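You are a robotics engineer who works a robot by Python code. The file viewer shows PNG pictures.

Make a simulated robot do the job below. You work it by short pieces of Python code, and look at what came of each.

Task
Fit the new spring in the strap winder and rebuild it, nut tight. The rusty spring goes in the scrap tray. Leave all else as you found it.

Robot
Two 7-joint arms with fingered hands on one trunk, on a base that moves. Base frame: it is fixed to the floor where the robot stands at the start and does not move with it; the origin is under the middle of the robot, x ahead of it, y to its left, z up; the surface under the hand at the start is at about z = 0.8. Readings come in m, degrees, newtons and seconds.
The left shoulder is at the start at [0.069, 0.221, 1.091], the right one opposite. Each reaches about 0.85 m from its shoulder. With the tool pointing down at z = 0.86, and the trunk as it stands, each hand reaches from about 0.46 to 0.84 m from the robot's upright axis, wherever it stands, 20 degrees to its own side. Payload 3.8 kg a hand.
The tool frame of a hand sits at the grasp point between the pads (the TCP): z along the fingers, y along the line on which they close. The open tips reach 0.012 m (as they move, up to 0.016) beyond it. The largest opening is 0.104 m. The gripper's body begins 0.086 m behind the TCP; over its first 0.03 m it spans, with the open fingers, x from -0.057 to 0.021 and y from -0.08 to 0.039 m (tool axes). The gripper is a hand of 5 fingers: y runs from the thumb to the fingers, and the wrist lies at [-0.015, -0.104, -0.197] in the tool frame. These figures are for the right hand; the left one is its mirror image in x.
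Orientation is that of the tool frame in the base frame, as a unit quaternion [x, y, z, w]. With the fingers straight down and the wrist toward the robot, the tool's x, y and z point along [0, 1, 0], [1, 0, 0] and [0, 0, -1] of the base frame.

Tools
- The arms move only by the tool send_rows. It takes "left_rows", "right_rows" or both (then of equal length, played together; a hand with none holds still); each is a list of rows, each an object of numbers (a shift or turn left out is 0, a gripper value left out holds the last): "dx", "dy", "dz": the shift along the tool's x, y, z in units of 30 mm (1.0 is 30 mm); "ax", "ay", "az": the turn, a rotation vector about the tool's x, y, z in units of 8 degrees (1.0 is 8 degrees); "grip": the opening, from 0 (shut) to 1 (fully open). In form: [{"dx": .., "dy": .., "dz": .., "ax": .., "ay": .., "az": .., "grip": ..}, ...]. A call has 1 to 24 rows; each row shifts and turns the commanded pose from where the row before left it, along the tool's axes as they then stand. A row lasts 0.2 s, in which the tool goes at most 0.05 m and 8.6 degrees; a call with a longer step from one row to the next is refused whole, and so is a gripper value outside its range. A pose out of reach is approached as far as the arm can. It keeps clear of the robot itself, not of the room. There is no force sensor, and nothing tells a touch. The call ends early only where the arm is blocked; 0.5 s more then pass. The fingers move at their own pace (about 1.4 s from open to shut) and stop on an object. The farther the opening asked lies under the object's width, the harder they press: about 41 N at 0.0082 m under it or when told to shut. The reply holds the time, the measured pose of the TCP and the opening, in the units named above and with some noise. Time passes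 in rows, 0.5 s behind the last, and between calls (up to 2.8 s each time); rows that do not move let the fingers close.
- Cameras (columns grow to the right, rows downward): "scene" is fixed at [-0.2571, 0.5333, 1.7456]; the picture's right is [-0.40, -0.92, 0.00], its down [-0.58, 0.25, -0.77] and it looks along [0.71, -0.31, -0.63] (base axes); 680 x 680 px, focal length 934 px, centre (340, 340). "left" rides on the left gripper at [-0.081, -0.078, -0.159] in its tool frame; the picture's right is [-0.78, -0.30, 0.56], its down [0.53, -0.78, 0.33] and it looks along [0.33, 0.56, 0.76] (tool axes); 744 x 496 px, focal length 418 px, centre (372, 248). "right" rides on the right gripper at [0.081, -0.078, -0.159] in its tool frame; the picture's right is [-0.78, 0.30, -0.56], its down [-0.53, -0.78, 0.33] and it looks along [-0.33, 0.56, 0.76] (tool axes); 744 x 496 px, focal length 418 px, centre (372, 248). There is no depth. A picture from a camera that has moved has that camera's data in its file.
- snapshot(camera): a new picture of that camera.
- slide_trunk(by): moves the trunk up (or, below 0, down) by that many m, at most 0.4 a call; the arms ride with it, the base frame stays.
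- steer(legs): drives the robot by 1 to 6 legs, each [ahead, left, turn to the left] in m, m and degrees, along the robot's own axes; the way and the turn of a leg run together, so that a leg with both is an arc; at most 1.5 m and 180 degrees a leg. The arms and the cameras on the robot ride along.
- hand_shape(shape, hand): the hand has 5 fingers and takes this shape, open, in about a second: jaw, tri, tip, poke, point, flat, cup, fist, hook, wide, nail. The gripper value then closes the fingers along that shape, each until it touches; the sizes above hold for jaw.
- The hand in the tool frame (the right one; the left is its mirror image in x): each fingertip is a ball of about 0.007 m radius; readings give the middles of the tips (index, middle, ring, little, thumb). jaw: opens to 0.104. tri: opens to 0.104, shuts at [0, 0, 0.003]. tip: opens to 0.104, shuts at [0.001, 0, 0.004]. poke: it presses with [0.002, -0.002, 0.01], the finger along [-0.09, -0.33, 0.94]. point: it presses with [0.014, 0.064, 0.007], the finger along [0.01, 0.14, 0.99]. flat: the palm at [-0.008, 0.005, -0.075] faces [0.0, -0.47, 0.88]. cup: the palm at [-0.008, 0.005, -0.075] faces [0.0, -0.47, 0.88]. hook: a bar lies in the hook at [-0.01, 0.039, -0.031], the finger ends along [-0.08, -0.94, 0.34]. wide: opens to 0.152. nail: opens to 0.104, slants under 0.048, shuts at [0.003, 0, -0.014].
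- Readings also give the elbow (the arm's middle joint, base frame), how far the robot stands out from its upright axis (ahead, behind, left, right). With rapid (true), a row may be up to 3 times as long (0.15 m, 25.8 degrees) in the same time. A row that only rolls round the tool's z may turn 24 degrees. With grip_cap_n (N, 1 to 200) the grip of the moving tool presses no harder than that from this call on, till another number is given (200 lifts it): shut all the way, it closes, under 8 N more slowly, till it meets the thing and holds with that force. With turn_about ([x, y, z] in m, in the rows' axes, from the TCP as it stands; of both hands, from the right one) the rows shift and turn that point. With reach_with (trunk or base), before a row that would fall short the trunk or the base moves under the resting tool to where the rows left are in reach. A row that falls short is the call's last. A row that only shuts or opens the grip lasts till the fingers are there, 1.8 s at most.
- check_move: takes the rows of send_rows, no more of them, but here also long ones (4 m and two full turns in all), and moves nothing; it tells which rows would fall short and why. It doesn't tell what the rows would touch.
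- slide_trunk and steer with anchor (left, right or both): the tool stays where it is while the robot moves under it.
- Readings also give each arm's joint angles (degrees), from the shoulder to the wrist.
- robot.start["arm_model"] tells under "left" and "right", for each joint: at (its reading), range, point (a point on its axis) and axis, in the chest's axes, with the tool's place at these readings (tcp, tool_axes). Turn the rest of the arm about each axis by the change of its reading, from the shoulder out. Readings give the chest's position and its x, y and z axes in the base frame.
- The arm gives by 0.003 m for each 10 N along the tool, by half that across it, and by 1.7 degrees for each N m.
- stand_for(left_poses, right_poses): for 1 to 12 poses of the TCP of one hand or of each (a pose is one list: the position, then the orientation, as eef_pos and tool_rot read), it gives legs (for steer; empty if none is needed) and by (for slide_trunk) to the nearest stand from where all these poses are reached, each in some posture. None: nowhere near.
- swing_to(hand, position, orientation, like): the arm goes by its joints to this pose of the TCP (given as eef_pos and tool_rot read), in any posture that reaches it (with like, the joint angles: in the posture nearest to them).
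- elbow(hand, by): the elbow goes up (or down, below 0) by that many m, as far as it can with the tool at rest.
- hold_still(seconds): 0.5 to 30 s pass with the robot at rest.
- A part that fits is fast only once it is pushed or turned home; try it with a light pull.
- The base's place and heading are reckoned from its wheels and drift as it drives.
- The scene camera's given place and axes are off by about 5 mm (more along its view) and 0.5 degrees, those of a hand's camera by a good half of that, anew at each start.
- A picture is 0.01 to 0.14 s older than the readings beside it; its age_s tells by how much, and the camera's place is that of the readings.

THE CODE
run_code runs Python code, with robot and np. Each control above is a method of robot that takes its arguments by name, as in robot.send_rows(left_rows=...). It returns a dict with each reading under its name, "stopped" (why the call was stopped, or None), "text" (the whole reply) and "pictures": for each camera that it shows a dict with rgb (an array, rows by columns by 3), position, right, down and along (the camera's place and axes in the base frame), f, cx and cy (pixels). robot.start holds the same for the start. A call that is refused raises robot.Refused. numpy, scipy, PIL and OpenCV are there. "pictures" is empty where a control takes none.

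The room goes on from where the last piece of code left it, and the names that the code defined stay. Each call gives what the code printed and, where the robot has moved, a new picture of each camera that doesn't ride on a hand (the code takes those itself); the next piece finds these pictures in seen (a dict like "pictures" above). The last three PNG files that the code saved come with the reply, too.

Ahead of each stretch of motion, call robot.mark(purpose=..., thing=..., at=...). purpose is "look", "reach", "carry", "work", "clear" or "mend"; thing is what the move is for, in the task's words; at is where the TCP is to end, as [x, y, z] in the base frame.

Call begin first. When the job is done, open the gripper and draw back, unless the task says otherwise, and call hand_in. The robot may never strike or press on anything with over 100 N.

Request:
begin()

```text
The code runs in /workdir/runs/start0.
t: 0.0
left_eef_pos: [0.5015, 0.3115, 1.0002]
left_tool_rot: [0.707, 0.707, 0.0, -0.001]
left_gripper_width: 0.1038
left_shape: jaw
left_fingertips: [[-0.0055, 0.0579, 0.0029], [0.0113, 0.0595, 0.0039], [0.0284, 0.0597, -0.0003], [0.0434, 0.0579, -0.0189], [0.0001, -0.059, 0.002]]
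left_joint angles: [48.7, 50.6, -3.4, 120.4, 53.4, -106.2, 26.2]
left_elbow: [0.2038, 0.4459, 0.9593]
right_eef_pos: [0.4736, -0.0642, 0.9716]
right_tool_rot: [0.707, 0.707, -0.001, -0.001]
right_gripper_width: 0.1036
right_shape: jaw
right_fingertips: [[0.0065, 0.058, 0.0033], [-0.0107, 0.0585, 0.004], [-0.028, 0.0589, -0.0002], [-0.0432, 0.0563, -0.0184], [-0.0003, -0.0589, 0.0018]]
right_joint angles: [87.8, 37.7, -62.0, 125.0, -126.5, 104.5, -107.6]
right_elbow: [0.3126, -0.3793, 1.0441]
trunk travel left (down, up): [-0.175, 0.281]
robot x, y, heading: [-0.0004, 0.001, -0.3]
stands out: [0.578, 0.33, 0.525, 0.444]
chest position: [0.0299, -0.0002, 1.0996]
chest axes: [[0.9785, 0.0, -0.2062], [0.0, 1.0, -0.0001], [0.2062, 0.0001, 0.9785]]
at 0 s; pictures: scene
```

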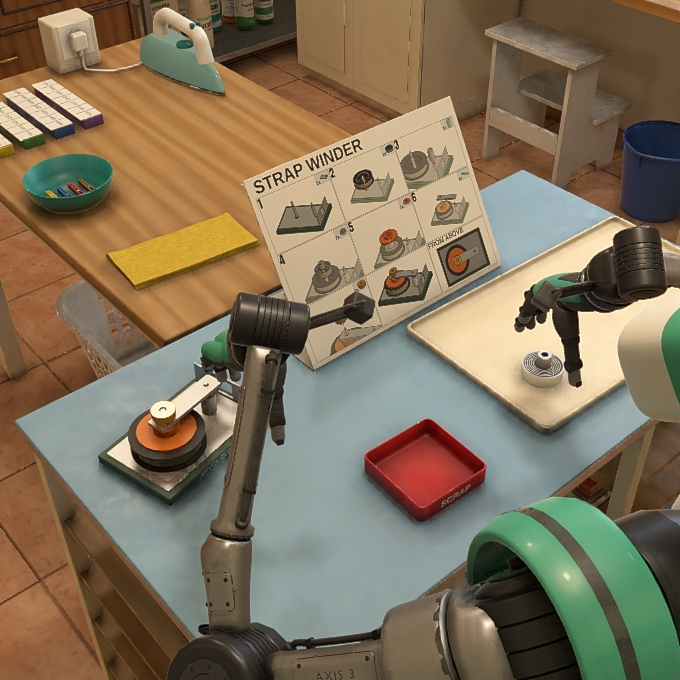

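```python
from PIL import Image
import json
print(robot.start.keys())
print(robot.start['arm_model'])
S={}
for c in ['scene','left','right']:
    r=robot.snapshot(camera=c)
    p=r['pictures'][c]; S[c]=p
    print(c,{k:v for k,v in p.items() if k!='rgb'})
    if c!='scene': Image.fromarray(p['rgb']).save(f'{c}0.png')
im=Image.fromarray(S['scene']['rgb'])
im.crop((230,85,510,375)).resize((1120,1160),Image.LANCZOS).save('card.png')
```

```text
dict_keys(['stopped', 'text', 't', 'left_eef_pos', 'left_tool_rot', 'left_gripper_width', 'left_shape', 'left_fingertips', 'left_joint angles', 'left_elbow', 'right_eef_pos', 'right_tool_rot', 'right_gripper_width', 'right_shape', 'right_fingertips', 'right_joint angles', 'right_elbow', 'trunk travel left (down, up)', 'robot x, y, heading', 'stands out', 'chest position', 'chest axes', 'pictures', 'arm_model'])
{'left': {'at': [48.73, 50.61, -3.4, 120.41, 53.44, -106.23, 26.19], 'range': [[-66.0, 170.0], [-23.0, 147.0], [-147.0, 147.0], [2.0, 144.0], [-164.0, 164.0], [-115.0, 115.0], [-172.0, 172.0]], 'point': [[0.0396, 0.152, 0.0002], [0.0396, 0.221, 0.0002], [0.0814, 0.2887, -0.0364], [0.1995, 0.4456, -0.1007], [0.2594, 0.4203, -0.0131], [0.3387, 0.3258, 0.1726], [0.3802, 0.3258, 0.1365]], 'axis': [[0.0, -1.0, -0.0001], [0.6594, 0.0, 0.7518], [-0.4771, -0.7728, 0.4184], [0.5408, -0.6335, -0.5533], [-0.3559, 0.4237, -0.8329], [-0.29, -0.8974, -0.3325], [-0.7535, -0.0001, 0.6575]], 'slides': [False, False, False, False, False, False, False], 'tcp': [0.4816, 0.3108, 0.0011], 'tool_axes': [[-0.0001, 1.0, 0.0], [0.9785, 0.0001, 0.2061], [0.2061, 0.0, -0.9785]]}, 'right': {'at': [87.85, 37.71, -62.01, 124.95, -126.48, 104.48, -107.58], 'range': [[-66.0, 170.0], [-23.0, 147.0], [-147.0, 147.0], [2.0, 144.0], [-164.0, 164.0], [-115.0, 115.0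], [-172.0, 172.0]], 'point': [[0.0396, -0.1521, 0.0002], [0.0396, -0.2212, 0.0002], [0.1089, -0.2748, -0.0024], [0.287, -0.3791, 0.0048], [0.316, -0.2853, 0.0521], [0.3169, -0.0794, 0.138], [0.3583, -0.0794, 0.1018]], 'axis': [[0.0, -1.0, -0.0001], [-0.0373, 0.0001, -0.9993], [0.7905, -0.6117, -0.0296], [-0.254, -0.3714, 0.8931], [0.0039, 0.9229, 0.3849], [-0.6267, 0.3022, -0.7183], [0.7535, 0.0001, -0.6574]], 'slides': [False, False, False, False, False, False, False], 'tcp': [0.4597, -0.0644, -0.0335], 'tool_axes': [[0.0, 1.0, 0.0002], [0.9785, 0.0, 0.2061], [0.2061, 0.0002, -0.9785]]}}
scene {'position': array([-0.2571,  0.5333,  1.7456]), 'right': array([-0.3986, -0.9171,  0.    ]), 'down': array([-0.5821,  0.253 , -0.7728]), 'along': array([ 0.7087, -0.308 , -0.6347]), 'f': 934.1, 'cx': 340.0, 'cy': 340.0, 'age_s': 0.111}
left {'position': array([0.4244, 0.2303, 1.1594]), 'right': array([-0.2956, -0.7762, -0.5569]), 'down': array([-0.7769,  0.5346, -0.3326]), 'along': array([ 0.5559,  0.3344, -0.7611]), 'f': 418.1, 'cx': 372.0, 'cy': 248.0, 'age_s': 0.117}
right {'position': array([0.3951, 0.0171, 1.1322]), 'right': array([ 0.2951, -0.7769,  0.5562]), 'down': array([-0.7773, -0.5338, -0.3332]), 'along': array([ 0.5557, -0.334 , -0.7613]), 'f': 418.1, 'cx': 372.0, 'cy': 248.0, 'age_s': 0.09}
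at 0 s; pictures: left0.png, right0.png, card.png
```

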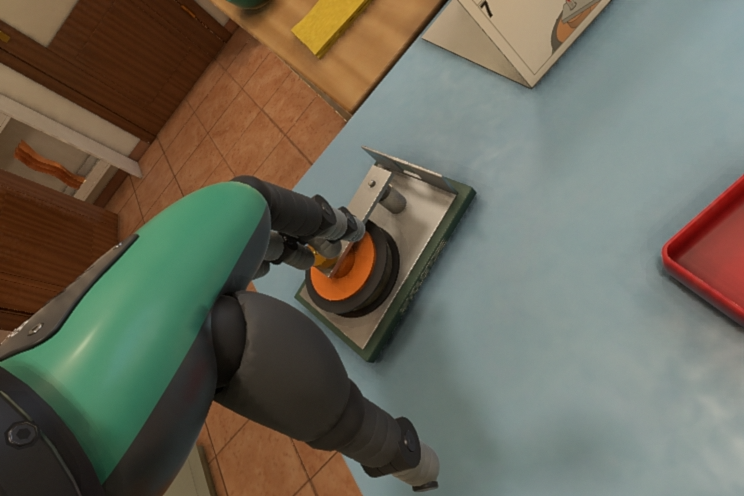

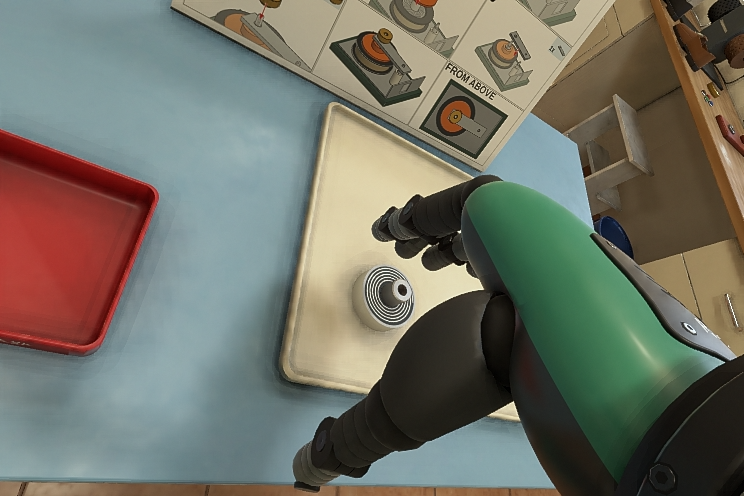

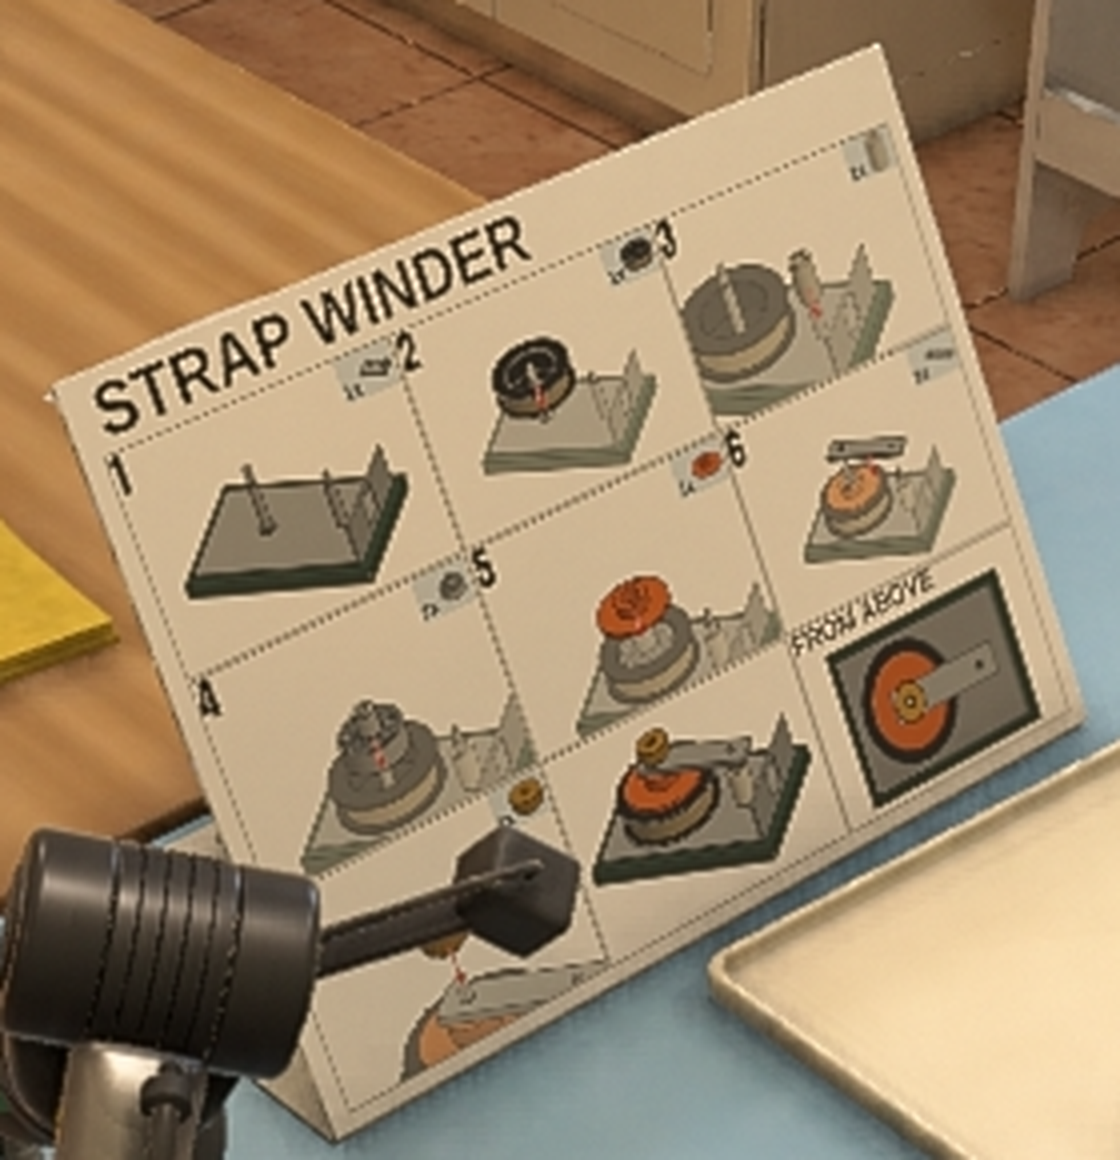

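```python
def crop(p,box,s,name):
    im=Image.fromarray(p['rgb'] if isinstance(p,dict) else p).crop(box)
    im=im.resize((int(im.width*s),int(im.height*s)),Image.BICUBIC); im.save(name); return im
def avg(c,n=8):
    ps=[robot.snapshot(camera=c)['pictures'][c] for i in range(n)]
    p=dict(ps[-1]); p['rgb']=np.mean([q['rgb'].astype(float) for q in ps],0).round().astype(np.uint8)
    for k in ['position','right','down','along']: p[k]=np.mean([q[k] for q in ps],0)
    return p
S={c:avg(c) for c in ['scene','left','right']}
crop(S['scene'],(90,345,260,515),6,'a.png')
crop(S['left'],(280,130,490,370),5,'b.png')
crop(S['right'],(170,0,620,190),3,'c.png')
```

```text
at 0 s; pictures: a.png, b.png, c.png
```

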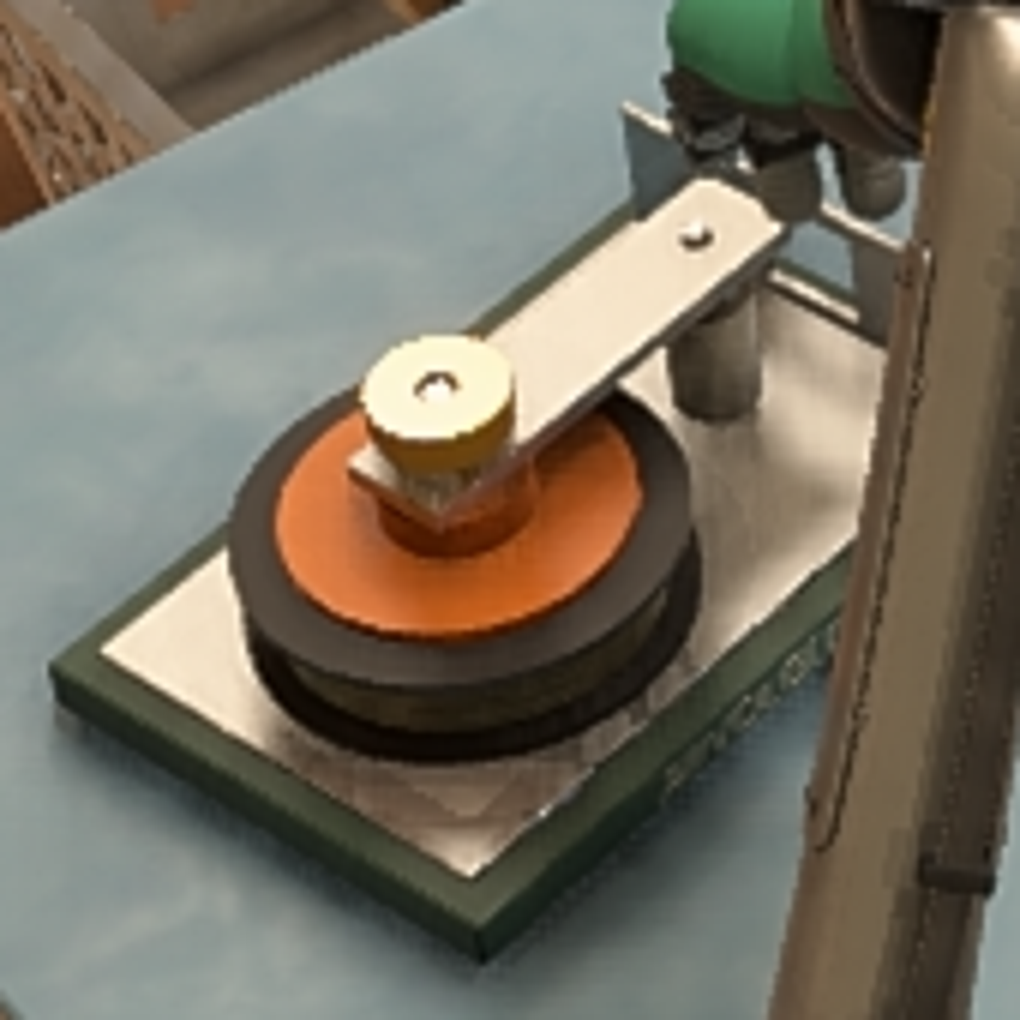

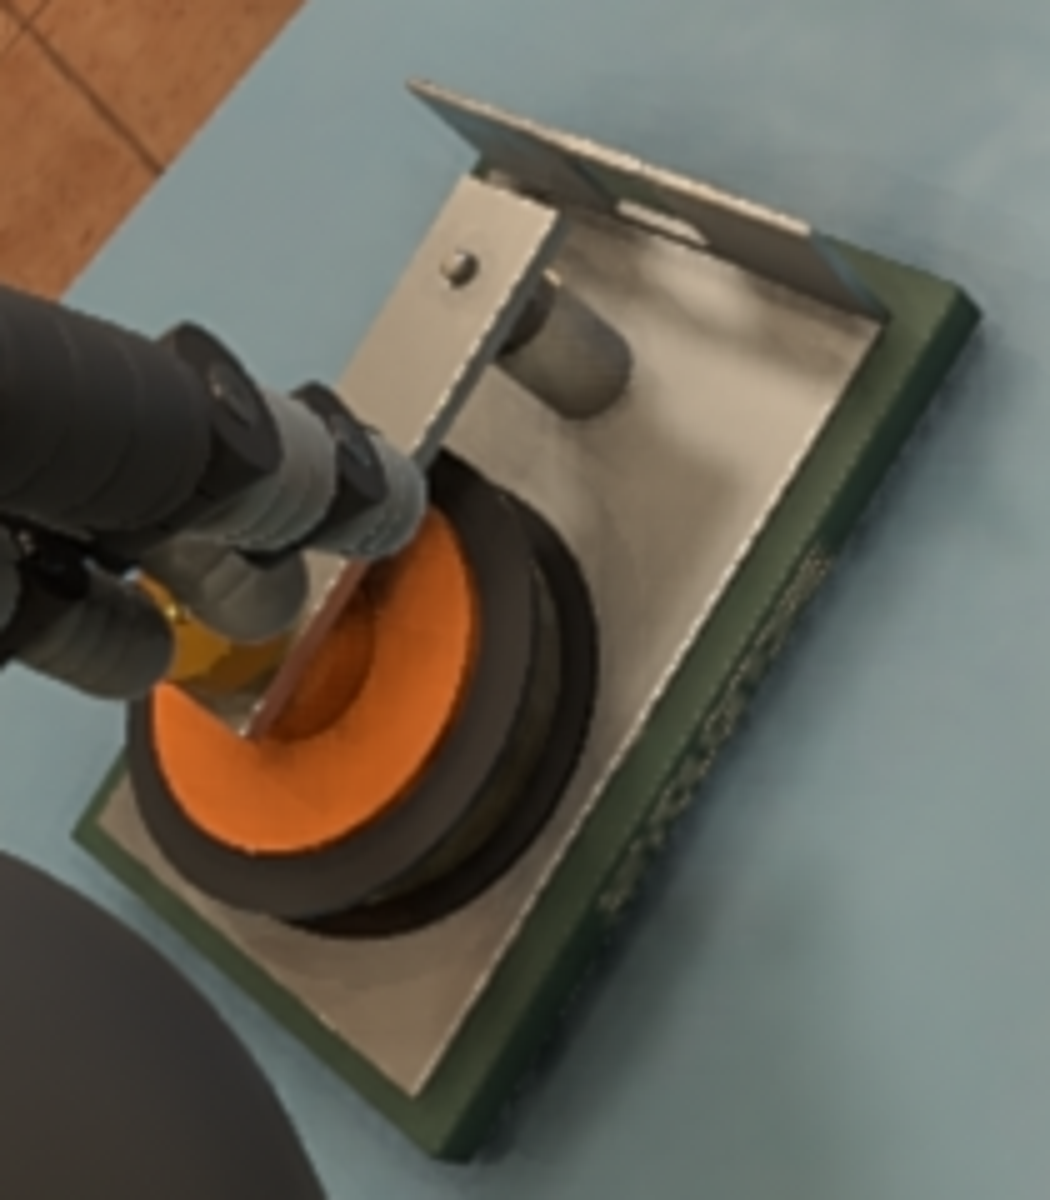

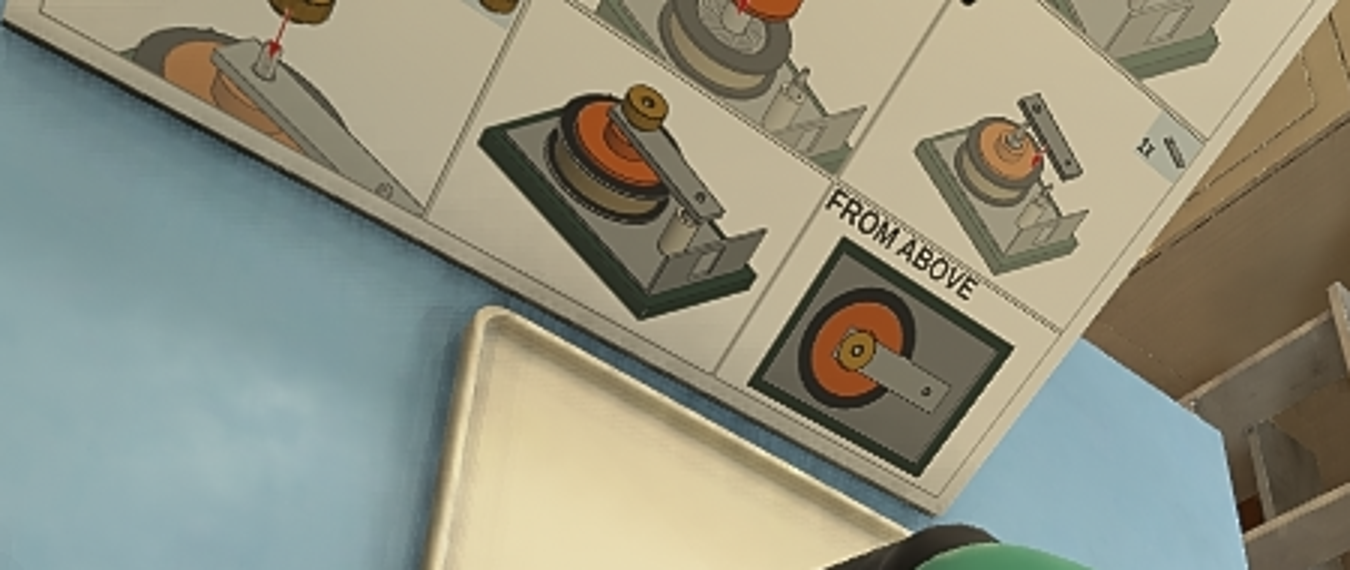

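```python
from scipy.spatial.transform import Rotation as Rot
np.set_printoptions(precision=4,suppress=True)
def ray(p,uv):
    d=p['along']+p['right']*(uv[0]-p['cx'])/p['f']+p['down']*(uv[1]-p['cy'])/p['f']
    return np.array(p['position']),d/np.linalg.norm(d)
def atz(p,uv,z):
    o,d=ray(p,uv); return o+d*(z-o[2])/d[2]
def proj(p,X):
    v=np.asarray(X)-p['position']; 
    return np.stack([p['cx']+p['f']*(v@p['right'])/(v@p['along']),p['cy']+p['f']*(v@p['down'])/(v@p['along'])],-1)
def tri(*obs):
    A=np.zeros((3,3));b=np.zeros(3);rs=[]
    for p,uv in obs:
        o,d=ray(p,uv);M=np.eye(3)-np.outer(d,d);A+=M;b+=M@o;rs.append((M,o))
    X=np.linalg.solve(A,b); return X,[round(float(np.linalg.norm(M@(X-o))),4) for M,o in rs]
sa=lambda x,y:(90+x/6,345+y/6)
lb=lambda x,y:(280+x/5,130+y/5)
for n,a,b in [('pin',(696,233),(459,265)),('base near top',(483,932),(437,1155)),('base left top',(50,665),(73,833)),('plate near',(472,877),(415,1095)),('bar corner near',(441,519),(245,735)),('wall far',(624,104),(410,84)),('bar end right',(786,229),(560,212)),('base near bottom',(485,962),(467,1160))]:
    print(n,*tri((S['scene'],sa(*a)),(S['left'],lb(*b))))
crop(S['scene'],(505,335,585,405),12,'a.png')
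crop(S['right'],(340,250,440,345),10,'b.png')
crop(S['scene'],(280,120,480,320),6,'c.png')
```

```text
pin [0.6782 0.3246 0.8947] [0.0009, 0.0009]
base near top [0.5575 0.4174 0.8314] [0.0027, 0.0027]
base left top [0.6687 0.4841 0.8317] [0.0004, 0.0004]
plate near [0.5683 0.4158 0.8363] [0.0021, 0.0021]
bar corner near [0.6246 0.4002 0.885 ] [0.0007, 0.0007]
wall far [0.7402 0.3239 0.882 ] [0.0024, 0.0024]
bar end right [0.6766 0.3045 0.8908] [0.0003, 0.0003]
base near bottom [0.5583 0.4179 0.8208] [0.0024, 0.0024]
at 0 s; pictures: a.png, b.png, c.png
```

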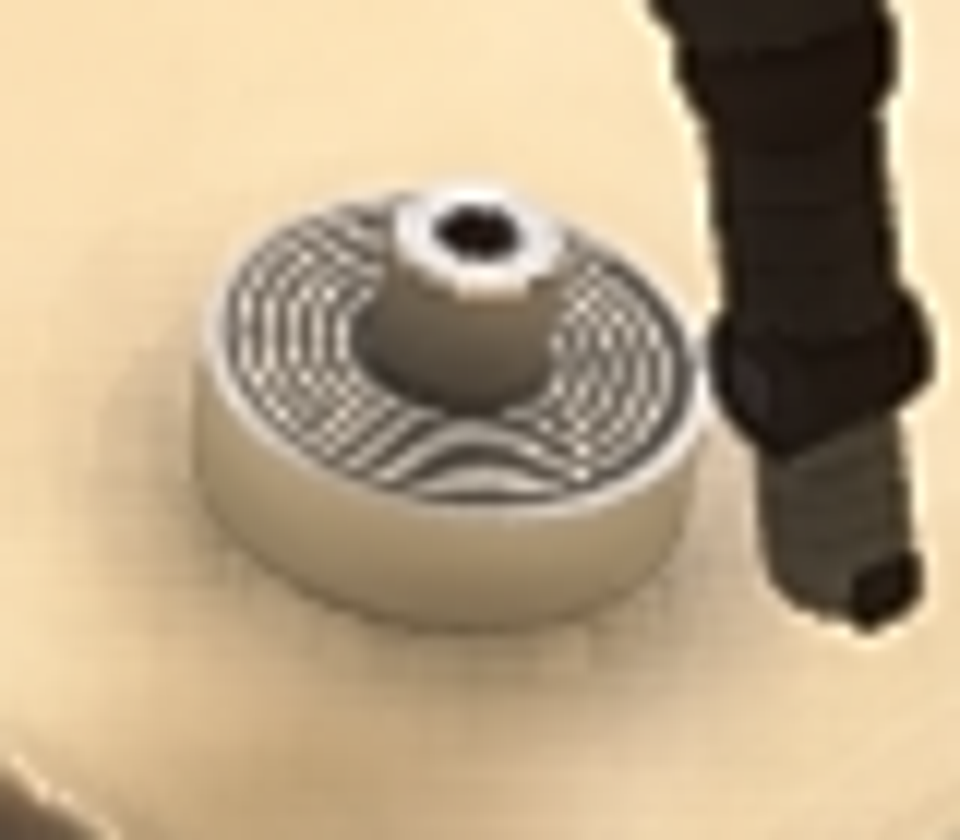

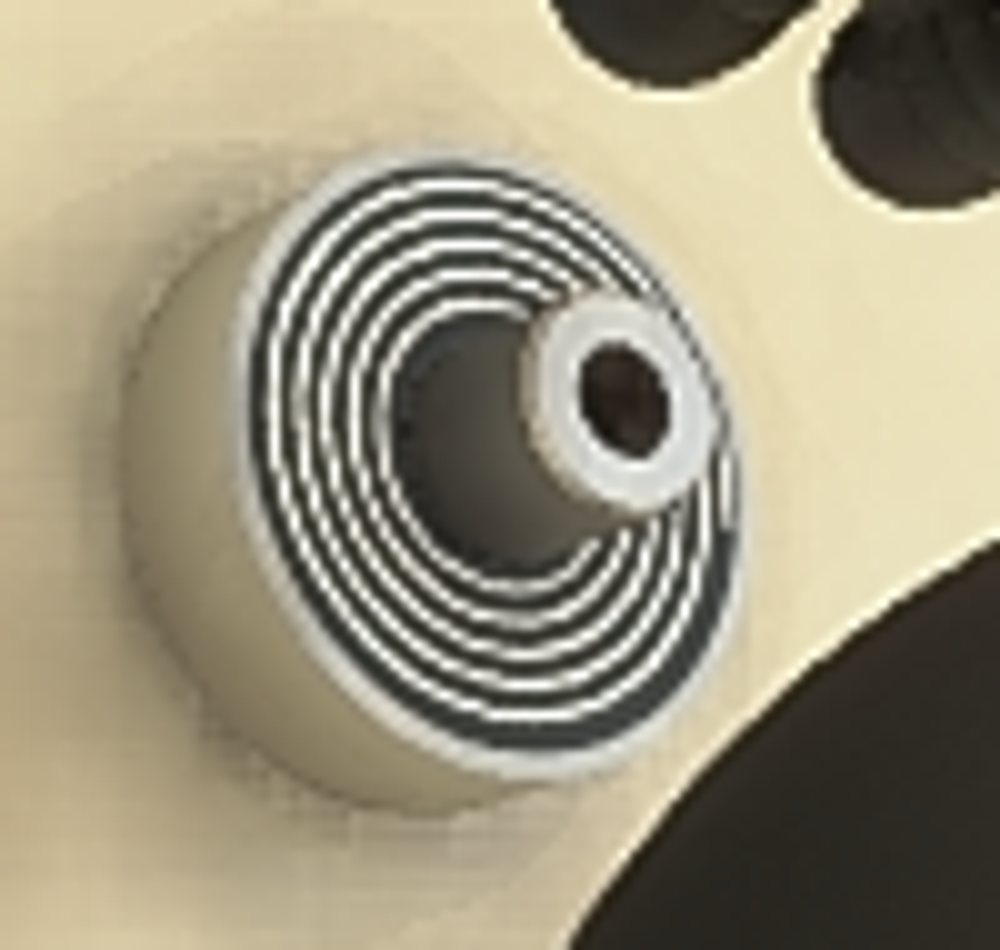

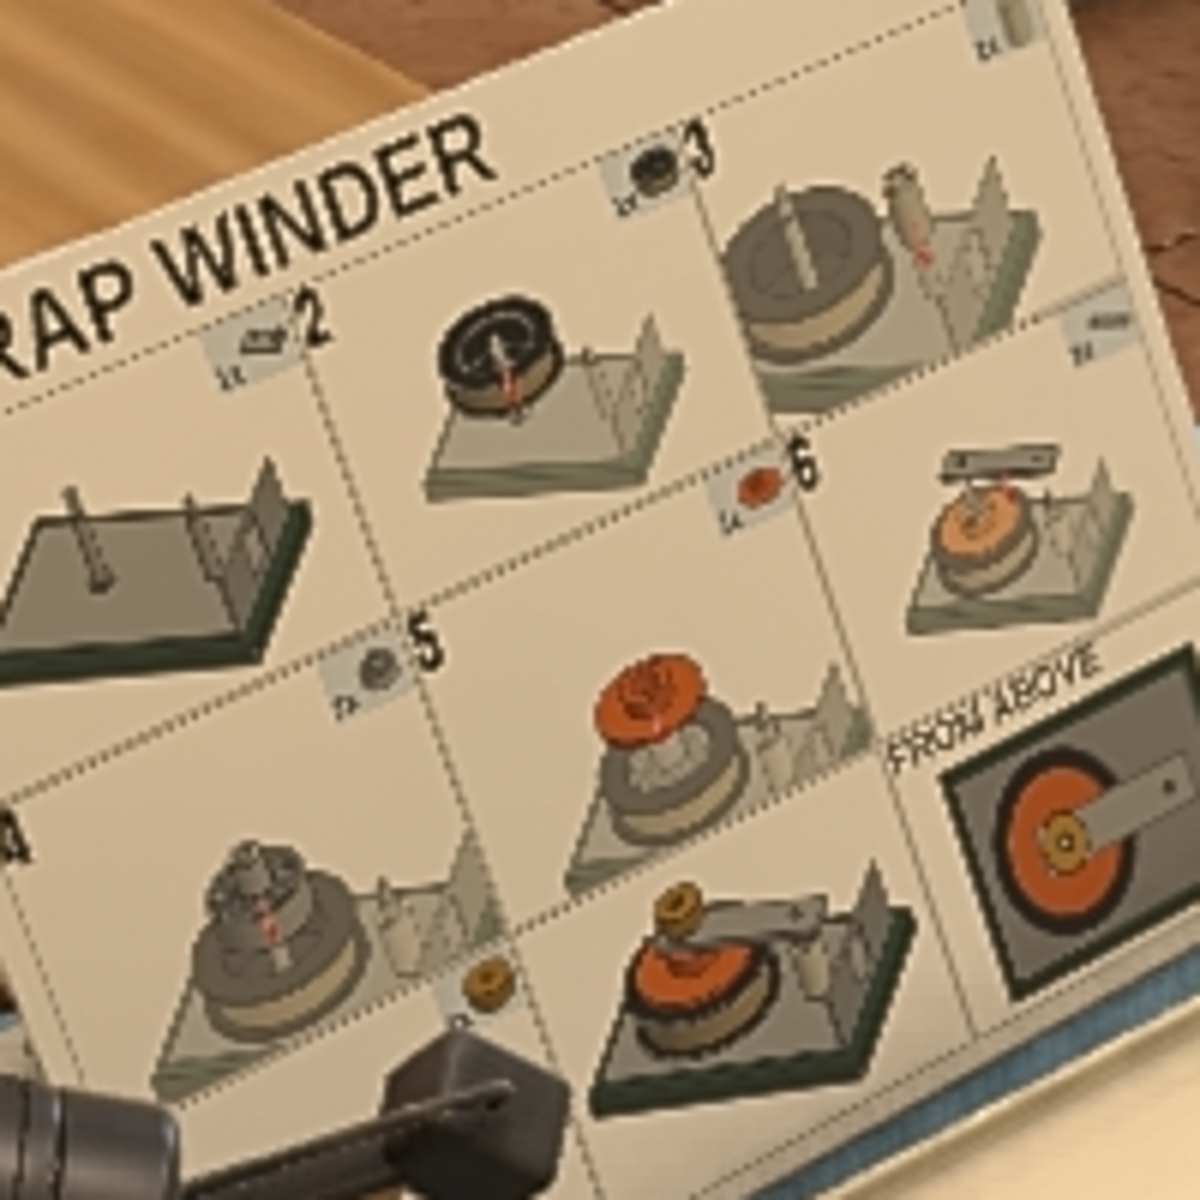

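```python
from scipy.optimize import least_squares
from PIL import ImageDraw
def circ(c,r,n=72):
    a=np.linspace(0,2*np.pi,n); return np.array(c)+r*np.stack([np.cos(a),np.sin(a),0*a],-1)
def fitcirc(p,uvs,z):
    P=np.array([atz(p,u,z)[:2] for u in uvs])
    f=lambda x:np.linalg.norm(P-x[:2],axis=1)-x[2]
    s=least_squares(f,[*P.mean(0),0.02]); return s.x,np.abs(s.fun).max()
cov_s=[sa(*q) for q in [(276,520),(290,575),(340,617),(420,637),(500,627),(580,587),(630,530),(640,480),(620,430),(300,460),(330,432)]]
cov_l=[lb(*q) for q in [(153,720),(170,790),(215,838),(270,853),(330,838),(400,785),(450,715),(475,630),(465,550),(440,510)]]
for z in [0.86,0.865,0.87,0.875]:
    print(z,fitcirc(S['scene'],cov_s,z),fitcirc(S['left'],cov_l,z))
nut_s=[sa(*q) for q in [(360,392),(380,355),(440,335),(495,350),(515,385),(495,425),(440,440),(385,428)]]
for z in [0.895,0.90,0.905,0.91]: print(z,fitcirc(S['scene'],nut_s,z))
print('spring hub',tri((S['scene'],(505+478/12,335+232/12)),(S['right'],(340+62.5,250+40))))
rb=lambda x,y:(340+x/10,250+y/10)
sp=[rb(*q) for q in [(230,400),(270,230),(430,143),(600,210),(750,500),(720,690),(550,780),(380,720),(260,560)]]
for z in [0.835,0.84,0.845]: print(z,fitcirc(S['right'],sp,z))
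hb=[rb(*q) for q in [(535,380),(560,310),(610,290),(680,330),(715,420),(690,490),(635,512),(565,470)]]
for z in [0.855,0.86,0.865]: print(z,fitcirc(S['right'],hb,z))
for n,uv in [('scrap c',(426,470)),('scrap L',(364,456)),('scrap far',(427,419)),('scrap R',(488,462)),('scrap near',(421,510))]: print(n,atz(S['scene'],uv,0.845))
for uv in [(16,420),(195,636),(525,170),(660,420),(280,300),(313,369),(408,325),(548,432)]: print(uv,atz(S['scene'],uv,0.82))
```

```text
0.86 (array([0.652 , 0.3915, 0.0403]), np.float64(0.0006315493022020849)) (array([0.6517, 0.3978, 0.0396]), np.float64(0.0006450162277414281))
0.865 (array([0.6469, 0.3923, 0.04  ]), np.float64(0.0006279836444431641)) (array([0.6479, 0.395 , 0.039 ]), np.float64(0.0006342444140137737))
0.87 (array([0.6417, 0.3931, 0.0398]), np.float64(0.0006244179867214983)) (array([0.6441, 0.3922, 0.0383]), np.float64(0.0006234726001515603))
0.875 (array([0.6366, 0.3939, 0.0396]), np.float64(0.0006208523290732459)) (array([0.6403, 0.3894, 0.0377]), np.float64(0.0006127007863311953))
0.895 (array([0.6532, 0.3915, 0.0169]), np.float64(0.001366950032542516))
0.9 (array([0.6478, 0.3923, 0.0168]), np.float64(0.0013589148221756497))
0.905 (array([0.6424, 0.3931, 0.0167]), np.float64(0.0013508796120232786))
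0.91 (array([0.6371, 0.394 , 0.0166]), np.float64(0.0013428444018495599))
spring hub (array([ 0.5484, -0.1254,  0.8973]), [0.0046, 0.0046])
0.835 (array([ 0.5791, -0.1472,  0.0299]), np.float64(0.000960878698680636))
0.84 (array([ 0.576 , -0.1444,  0.0294]), np.float64(0.0009447131746124285))
0.845 (array([ 0.5729, -0.1416,  0.0289]), np.float64(0.0009285476505023621))
0.855 (array([ 0.5786, -0.1463,  0.01  ]), np.float64(0.0001751084217489242))
0.86 (array([ 0.5752, -0.1433,  0.0098]), np.float64(0.00017194989943659922))
0.865 (array([ 0.5719, -0.1404,  0.0096]), np.float64(0.00016879137714041065))
scrap c [0.46   0.0999 0.845 ]
scrap L [0.5147 0.1634 0.845 ]
scrap far [0.5435 0.0547 0.845 ]
scrap R [0.4401 0.0188 0.845 ]
scrap near [0.4029 0.1367 0.845 ]
(16, 420) [0.7956 0.5753 0.82  ]
(195, 636) [0.3597 0.4434 0.82  ]
(525, 170) [ 1.1212 -0.4703  0.82  ]
(660, 420) [ 0.4327 -0.2597  0.82  ]
(280, 300) [0.911  0.1334 0.82  ]
(313, 369) [0.7296 0.1488 0.82  ]
(408, 325) [ 0.7678 -0.0302  0.82  ]
(548, 432) [ 0.4755 -0.1012  0.82  ]
at 0 s; pictures: none, as the robot has not moved
```

```python
R0=np.array([[0,1,0],[1,0,0],[0,0,-1.]]).T
def Ry(yaw): return Rot.from_euler('z',yaw,degrees=True).as_matrix()@R0
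def quat(yaw): return Rot.from_matrix(Ry(yaw)).as_quat().tolist()
def row(p0,Ra,p1,Rb,g=None):
    d=Ra.T@(np.array(p1)-p0)/0.03; w=np.degrees(Rot.from_matrix(Ra.T@Rb).as_rotvec())/8
    r=dict(dx=d[0],dy=d[1],dz=d[2],ax=w[0],ay=w[1],az=w[2]); r={k:float(v) for k,v in r.items()}
    if g is not None: r['grip']=float(g)
    return r
st=robot.start
CMD={'left':[np.array(st['left_eef_pos']),Ry(0)],'right':[np.array(st['right_eef_pos']),Ry(0)]}
def chk(hand,wps):
    p,R=CMD[hand]; rows=[]
    for q,y in wps:
        Rn=Ry(y) if np.isscalar(y) else y
        rows.append(row(p,R,q,Rn)); p,R=np.array(q),Rn
    r=robot.check_move(**{hand+'_rows':rows}); return r
N=[0.644,0.393,0.903]
r=chk('left',[(N,0)]+[(N,-y) for y in range(15,181,15)]); print(r['text'])
r=chk('left',[(N,0)]+[(N,y) for y in range(15,211,15)]); print(r['text'])
print(robot.stand_for(right_poses=[[0.66,0.36,0.89]+quat(27)])['text'])
print(robot.stand_for(right_poses=[[0.644,0.393,0.87]+quat(60)])['text'])
print(robot.stand_for(left_poses=[[0.575,-0.143,0.85]+quat(-20)])['text'])
```

```text
left hand would fall short: row 7, 8, 9, 10, 11, 12, 13 (row 7: the arm is stretched; short by 0.003 m and 16.0 degrees; no clear posture reaches the last pose from here; it does with the base 0.2 m ahead and 0.0 to the left; with reach_with the robot looks for a place from which the rows are in reach)
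left fingertips at the last pose, as now bent (base frame): [[0.586, 0.398, 0.901], [0.585, 0.381, 0.9], [0.584, 0.364, 0.904], [0.587, 0.349, 0.923], [0.703, 0.392, 0.902]]
left hand would fall short: row 10, 11, 12, 13, 14, 15 (row 10: the arm is stretched; short by 0.001 m and 13.0 degrees; no clear posture reaches the last pose from here; it does with the base 0.2 m ahead and 0.0 to the left; with reach_with the robot looks for a place from which the rows are in reach)
left fingertips at the last pose, as now bent (base frame): [[0.591, 0.369, 0.901], [0.598, 0.353, 0.9], [0.606, 0.338, 0.904], [0.616, 0.327, 0.923], [0.695, 0.422, 0.902]]
legs: [[0.0, 0.15, 0.0], [0.0, 0.0, 30.0]]
by: -0.1
legs: [[0.0, 0.15, 0.0], [0.0, 0.0, 30.0]]
by: -0.1
legs: []
by: -0.1
at 0 s; pictures: scene
```

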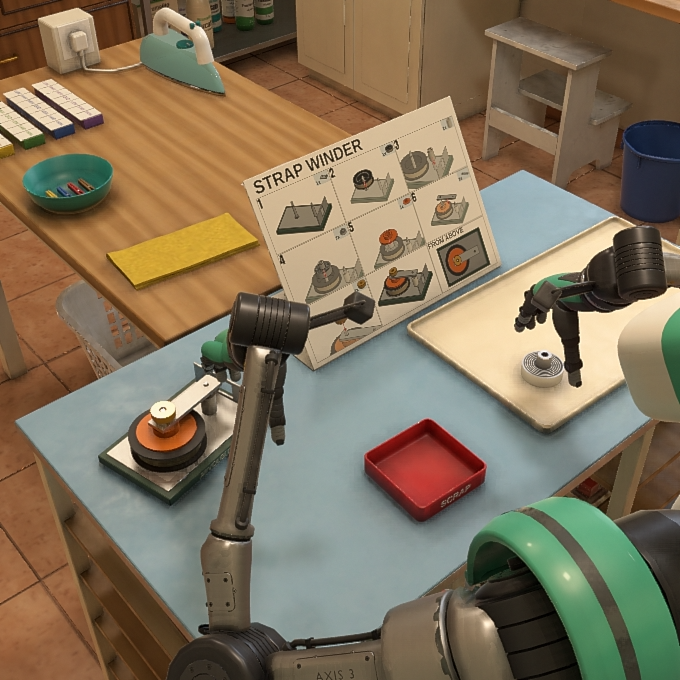

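```python
from scipy.spatial.transform import Slerp
LOG=[]; GR={'left':1.0,'right':1.0}
def meas(r,hand='left'):
    return np.array(r[hand+'_eef_pos']),Rot.from_quat(r[hand+'_tool_rot']).as_matrix()
def yawof(R): return np.degrees(np.arctan2(R[1,1],R[0,1]))
def rep(r,hand='left'):
    p,R=meas(r,hand); pc,Rc=CMD[hand]
    print('t',r['t'],'stop',r['stopped'],'pos',p,'yaw %.1f'%yawof(R),'err mm',((p-pc)*1000).round(1),'rot err',np.degrees(Rot.from_matrix(R@Rc.T).as_rotvec()).round(2),'w',r[hand+'_gripper_width'])
def plan(hand,wps,g=None,v=0.04,w=8.0,ease=True,gspan=(0,1),blend=0.0,nmin=1):
    """rows through waypoints [(pos,yaw or R)], eased at both ends; corners rounded by blend"""
    p,R=CMD[hand]; P=[np.array(p)];Rs=[R]
    for q,y in wps: P.append(np.array(q,float)); Rs.append(Ry(y) if np.isscalar(y) else y)
    L=[max(np.linalg.norm(P[i+1]-P[i])/v,np.degrees(Rot.from_matrix(Rs[i].T@Rs[i+1]).magnitude())/w,1e-6) for i in range(len(wps))]
    T=np.r_[0,np.cumsum(L)]; tot=T[-1]
    sl=Slerp(T,Rot.from_matrix(np.array(Rs))); P=np.array(P)
    if ease and tot>1.0:
        n=max(int(np.ceil(tot+1.0)),nmin); wt=np.ones(n); wt[0]=wt[-1]=0.5
    else:
        n=max(int(np.ceil(tot-1e-9)),nmin); wt=np.ones(n)
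    s=np.minimum(np.cumsum(wt)/wt.sum()*tot,tot)
    pos=lambda t:np.array([np.interp(t,T,P[:,k]) for k in range(3)])
    rows=[];g0=GR[hand]
    for i,t in enumerate(s):
        b=min(blend,t,tot-t)
        q=np.mean([pos(t+u*b) for u in np.linspace(-1,1,9)],0); Rn=sl(t).as_matrix()
        gi=None
        if g is not None:
            u=np.clip(((i+1)/n-gspan[0])/max(gspan[1]-gspan[0],1e-6),0,1); gi=g0+(g-g0)*u
        rows.append(row(p,R,q,Rn,gi)); p,R=q,Rn
    return rows,(p,R)
def move(hand,wps,g=None,cap=None,**k):
    rows,end=plan(hand,wps,g,**k)
    kw={} if cap is None else dict(grip_cap_n=cap)
    assert len(rows)<=24,len(rows)
    r=robot.send_rows(**{hand+'_rows':rows},**kw)
    CMD[hand]=[end[0],end[1]]
    if g is not None: GR[hand]=g
    LOG.append(r); rep(r,hand); return r
def grip(hand,g,cap=None):
    kw={} if cap is None else dict(grip_cap_n=cap)
    r=robot.send_rows(**{hand+'_rows':[dict(grip=float(g))]},**kw); GR[hand]=g
    LOG.append(r); rep(r,hand); print('tips',r[hand+'_fingertips']); return r
V={}
def look(name,c='left',n=6,save=True):
    rs=[robot.snapshot(camera=c) for i in range(n)]
    ps=[r['pictures'][c] for r in rs]
    p=dict(ps[-1]); p['rgb']=np.mean([q['rgb'].astype(float) for q in ps],0).round().astype(np.uint8)
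    for k in ['position','right','down','along']: p[k]=np.mean([q[k] for q in ps],0)
    h=c if c!='scene' else 'left'
    p['tp']=np.mean([r[h+'_eef_pos'] for r in rs],0); p['tR']=Rot.from_quat([r[h+'_tool_rot'] for r in rs]).mean().as_matrix()
    p['tips']=np.mean([r[h+'_fingertips'] for r in rs],0); p['r']=rs[-1]
    V[name]=p
    if save: Image.fromarray(p['rgb']).save(name+'.png')
    return p
p=look('v0',save=False); print(p['tp'],p['tR'])
robot.mark(purpose='reach',thing='nut',at=[0.644,0.393,0.90])
r=robot.hand_shape(shape='tri',hand='left'); print(r['left_fingertips'])
r=move('left',[([0.585,0.365,0.975],-28)],g=0.8)
print(r['left_fingertips'],r['pictures'].keys())
p=look('v1')
```

```text
Traceback (most recent call last):
  File "code6", line 56, in <module>
    p=look('v0',save=False); print(p['tp'],p['tR'])
  File "code6", line 51, in look
    p['tp']=np.mean([r[h+'_eef_pos'] for r in rs],0); p['tR']=Rot.from_quat([r[h+'_tool_rot'] for r in rs]).mean().as_matrix()
                     ~^^^^^^^^^^^^^^
KeyError: 'left_eef_pos'
at 0 s; pictures: none, as the robot has not moved
```

```python
r=robot.snapshot(camera='left'); print(r.keys(), r['text'])
r=robot.check_move(left_rows=[dict(dx=0.)]); print(r.keys(), r['text'])
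```

```text
dict_keys(['stopped', 'text', 'taken', 'pictures']) taken
dict_keys(['stopped', 'text', 'every row is in reach', 'left fingertips at the last pose, as now bent (base frame)', 'pictures']) every row is in reach
left fingertips at the last pose, as now bent (base frame): [[0.56, 0.305, 0.998], [0.561, 0.322, 0.997], [0.562, 0.339, 1.001], [0.559, 0.354, 1.02], [0.443, 0.311, 0.999]]
at 0 s; pictures: scene
```

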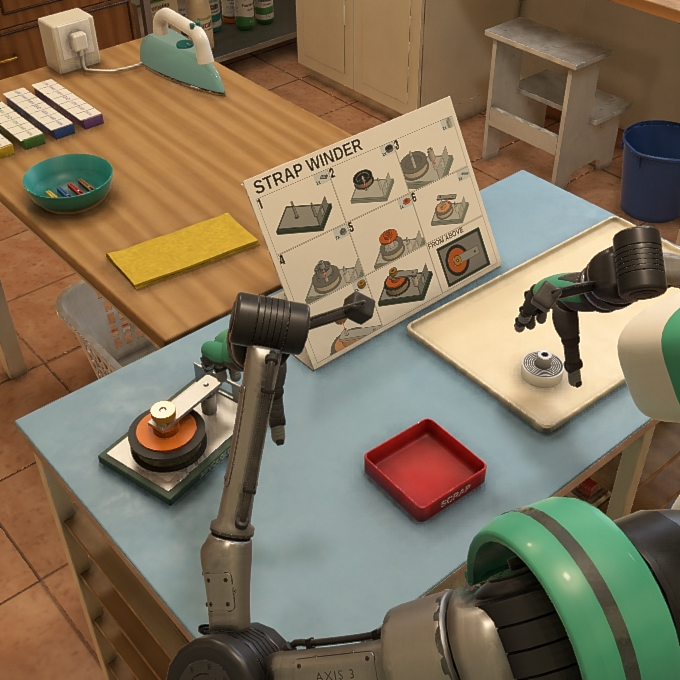

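```python
def camR(p): return np.array([p['right'],p['down'],p['along']]).T
MOUNT={}
for h in ['left','right']:
    p0=st['pictures'].get(h,S[h]); tp,tR=meas(st,h)
    MOUNT[h]=(tR.T@(S[h]['position']-tp), Rot.from_matrix(tR.T@camR(S[h])).as_matrix()); print(MOUNT[h])
print([robot.snapshot(camera='left')['pictures']['left']['position'] for i in range(3)])
def look(name,c='left',n=6,save=True):
    p=avg(c,n)
    if c!='scene':
        Rc=Rot.from_matrix(camR(p)).as_matrix(); p['tR']=Rc@MOUNT[c][1].T; p['tp']=p['position']-p['tR']@MOUNT[c][0]
    p['r']=LOG[-1] if LOG else st
    V[name]=p
    if save: Image.fromarray(p['rgb']).save(name+'.png')
    return p
p=look('v0',save=False); print(p['tp'],p['tR'])
robot.mark(purpose='reach',thing='nut',at=[0.644,0.393,0.90])
r=robot.hand_shape(shape='tri',hand='left'); print(r['left_fingertips'])
r=move('left',[([0.585,0.365,0.975],-28)],g=0.8)
print(r['left_fingertips'],r['pictures'].keys())
p=look('v1')
```

```text
(array([-0.081 , -0.0773, -0.1592]), array([[-0.777 ,  0.5341,  0.3333],
       [-0.2948, -0.7765,  0.557 ],
       [ 0.5562,  0.3345,  0.7607]]))
(array([ 0.0813, -0.079 , -0.1604]), array([[-0.7769, -0.5338, -0.334 ],
       [ 0.2935, -0.7763,  0.5579],
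       [-0.557 ,  0.3354,  0.7598]]))
[array([0.4244, 0.2303, 1.1594]), array([0.4244, 0.2303, 1.1594]), array([0.4244, 0.2303, 1.1594])]
[0.5015 0.3115 1.0002] [[ 0.      1.     -0.0014]
 [ 1.      0.      0.0014]
 [ 0.0014 -0.0014 -1.    ]]
[[-0.0088, 0.0581, 0.0029], [0.0091, 0.0592, 0.0039], [0.0254, -0.0066, -0.0518], [0.0368, -0.0082, -0.0551], [0.0001, -0.059, 0.002]]
t 2.4 stop None pos [0.5866 0.3651 0.9758] yaw -28.0 err mm [1.6 0.1 0.8] rot err [0.04 0.16 0.01] w 0.0823
[[-0.0078, 0.0473, 0.005], [0.0091, 0.0434, 0.0046], [0.0245, -0.0065, -0.0573], [0.037, -0.0084, -0.0625], [-0.0005, -0.0409, 0.0043]] dict_keys([])
at 2 s; pictures: scene, v1.png
```

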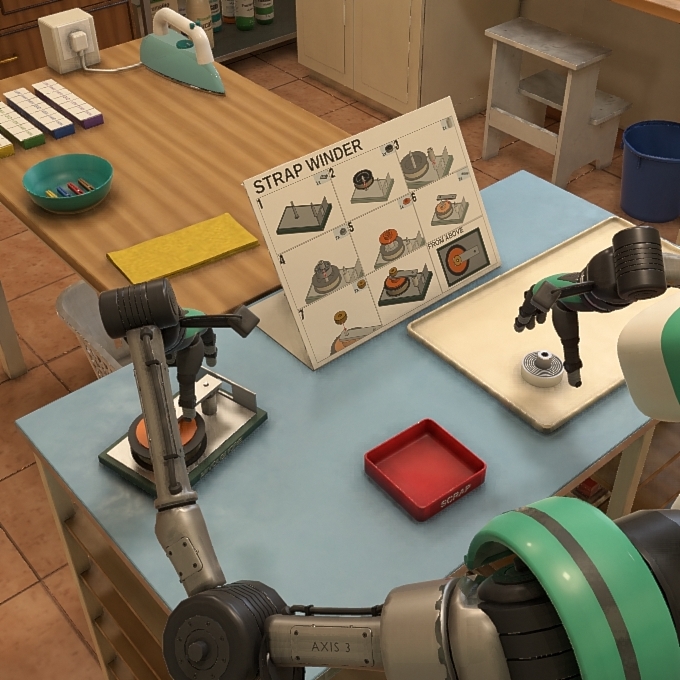

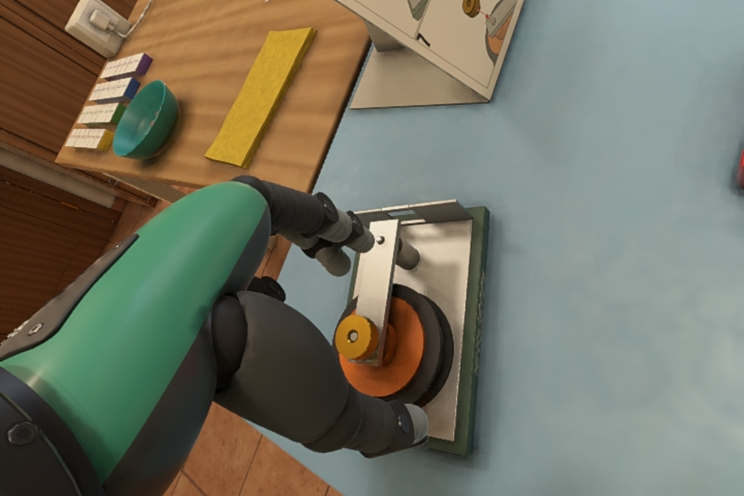

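```python
crop(V['v1'],(320,190,500,460),4,'a.png')
print(V['v1']['tp'],yawof(V['v1']['tR']))
print(tri((V['v1'],(353.5,337)),(S['scene'],sa(436,385))))
print(tri((V['v1'],(380.5,239.5)),(S['scene'],sa(696,233)),(S['left'],lb(459,265))))
s1=look('s1','scene',save=False); crop(s1,(270,280,400,380),8,'b.png')
```

```text
[0.5852 0.3652 0.9756] -27.968230222908694
(array([0.6396, 0.3948, 0.9102]), [0.0013, 0.0013])
(array([0.6807, 0.3272, 0.893 ]), [0.0047, 0.0029, 0.0024])
at 2 s; pictures: a.png, b.png
```

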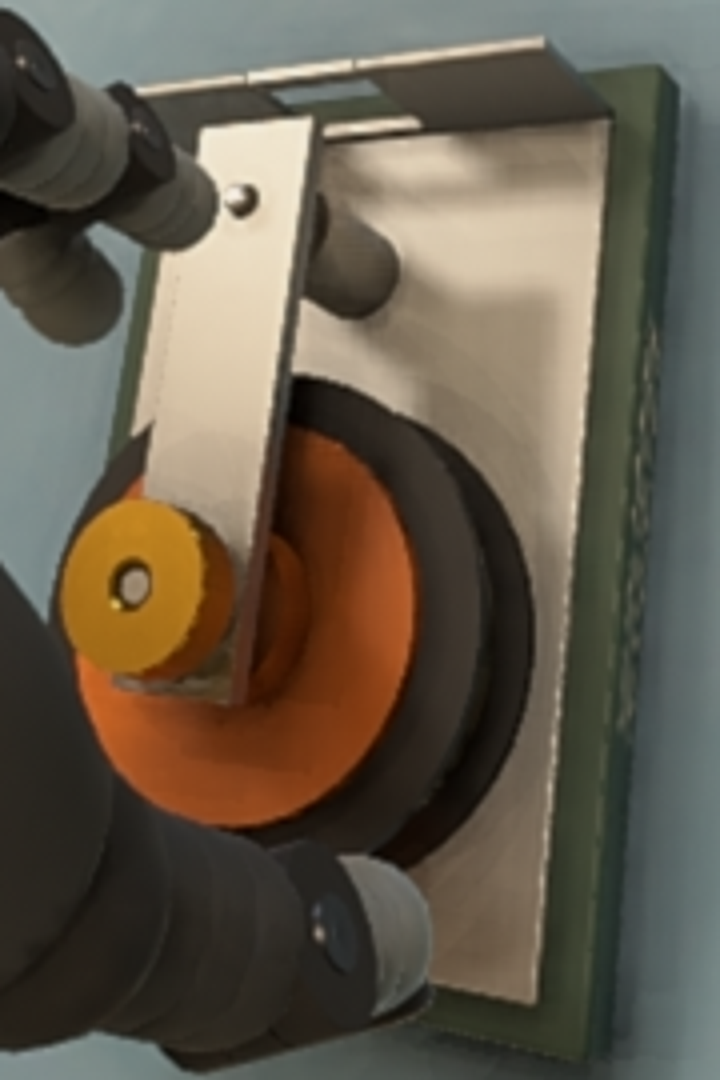

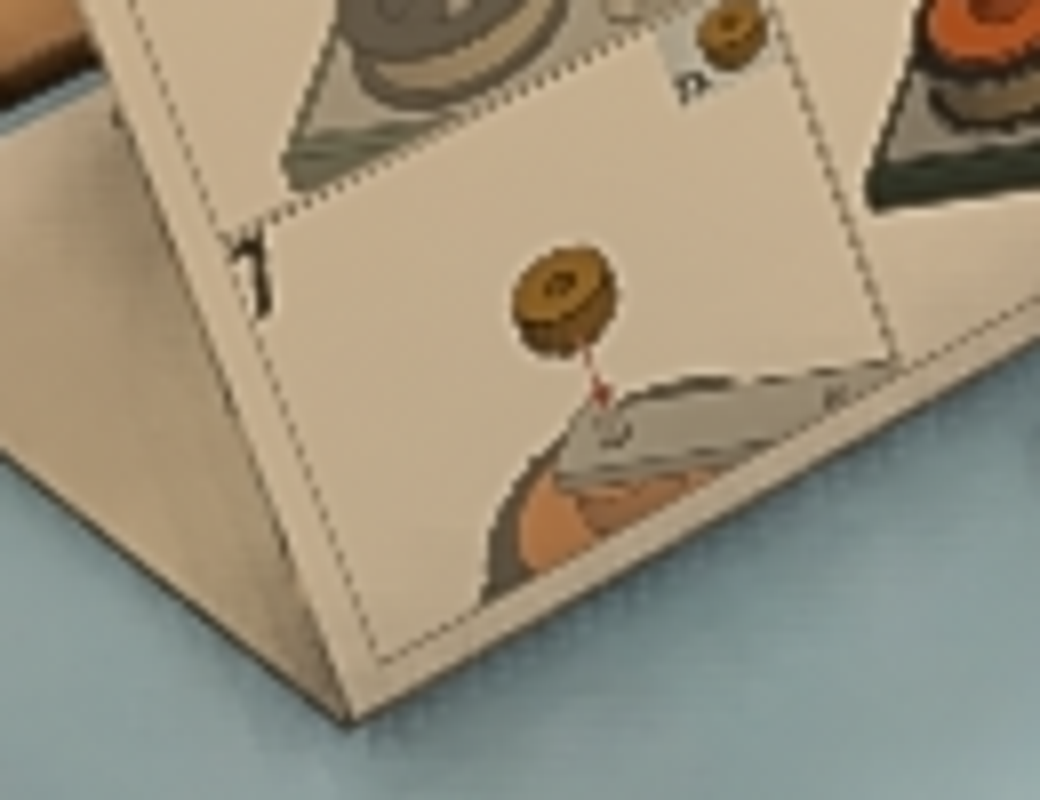

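```python
r=move('left',[([0.645,0.395,0.945],-60)],g=0.6)
print(r['left_fingertips'],r['left_joint angles'])
p=look('v2'); print(p['tp'],yawof(p['tR']))
crop(p,(300,200,560,496),4,'a.png')
```

```text
t 4.1 stop None pos [0.6456 0.3949 0.9448] yaw -60.0 err mm [ 0.6 -0.1 -0.2] rot err [0.19 0.17 0.02] w 0.0638
[[-0.0075, 0.0386, 0.004], [0.0101, 0.0387, 0.0042], [0.0248, -0.0061, -0.055], [0.0366, -0.008, -0.0621], [-0.0011, -0.0399, 0.0032]] [86.2, 36.3, -21.9, 38.7, 69.0, -98.9, -67.5]
[0.6459 0.3965 0.9458] -59.985076080049886
at 4 s; pictures: scene, v2.png, a.png
```

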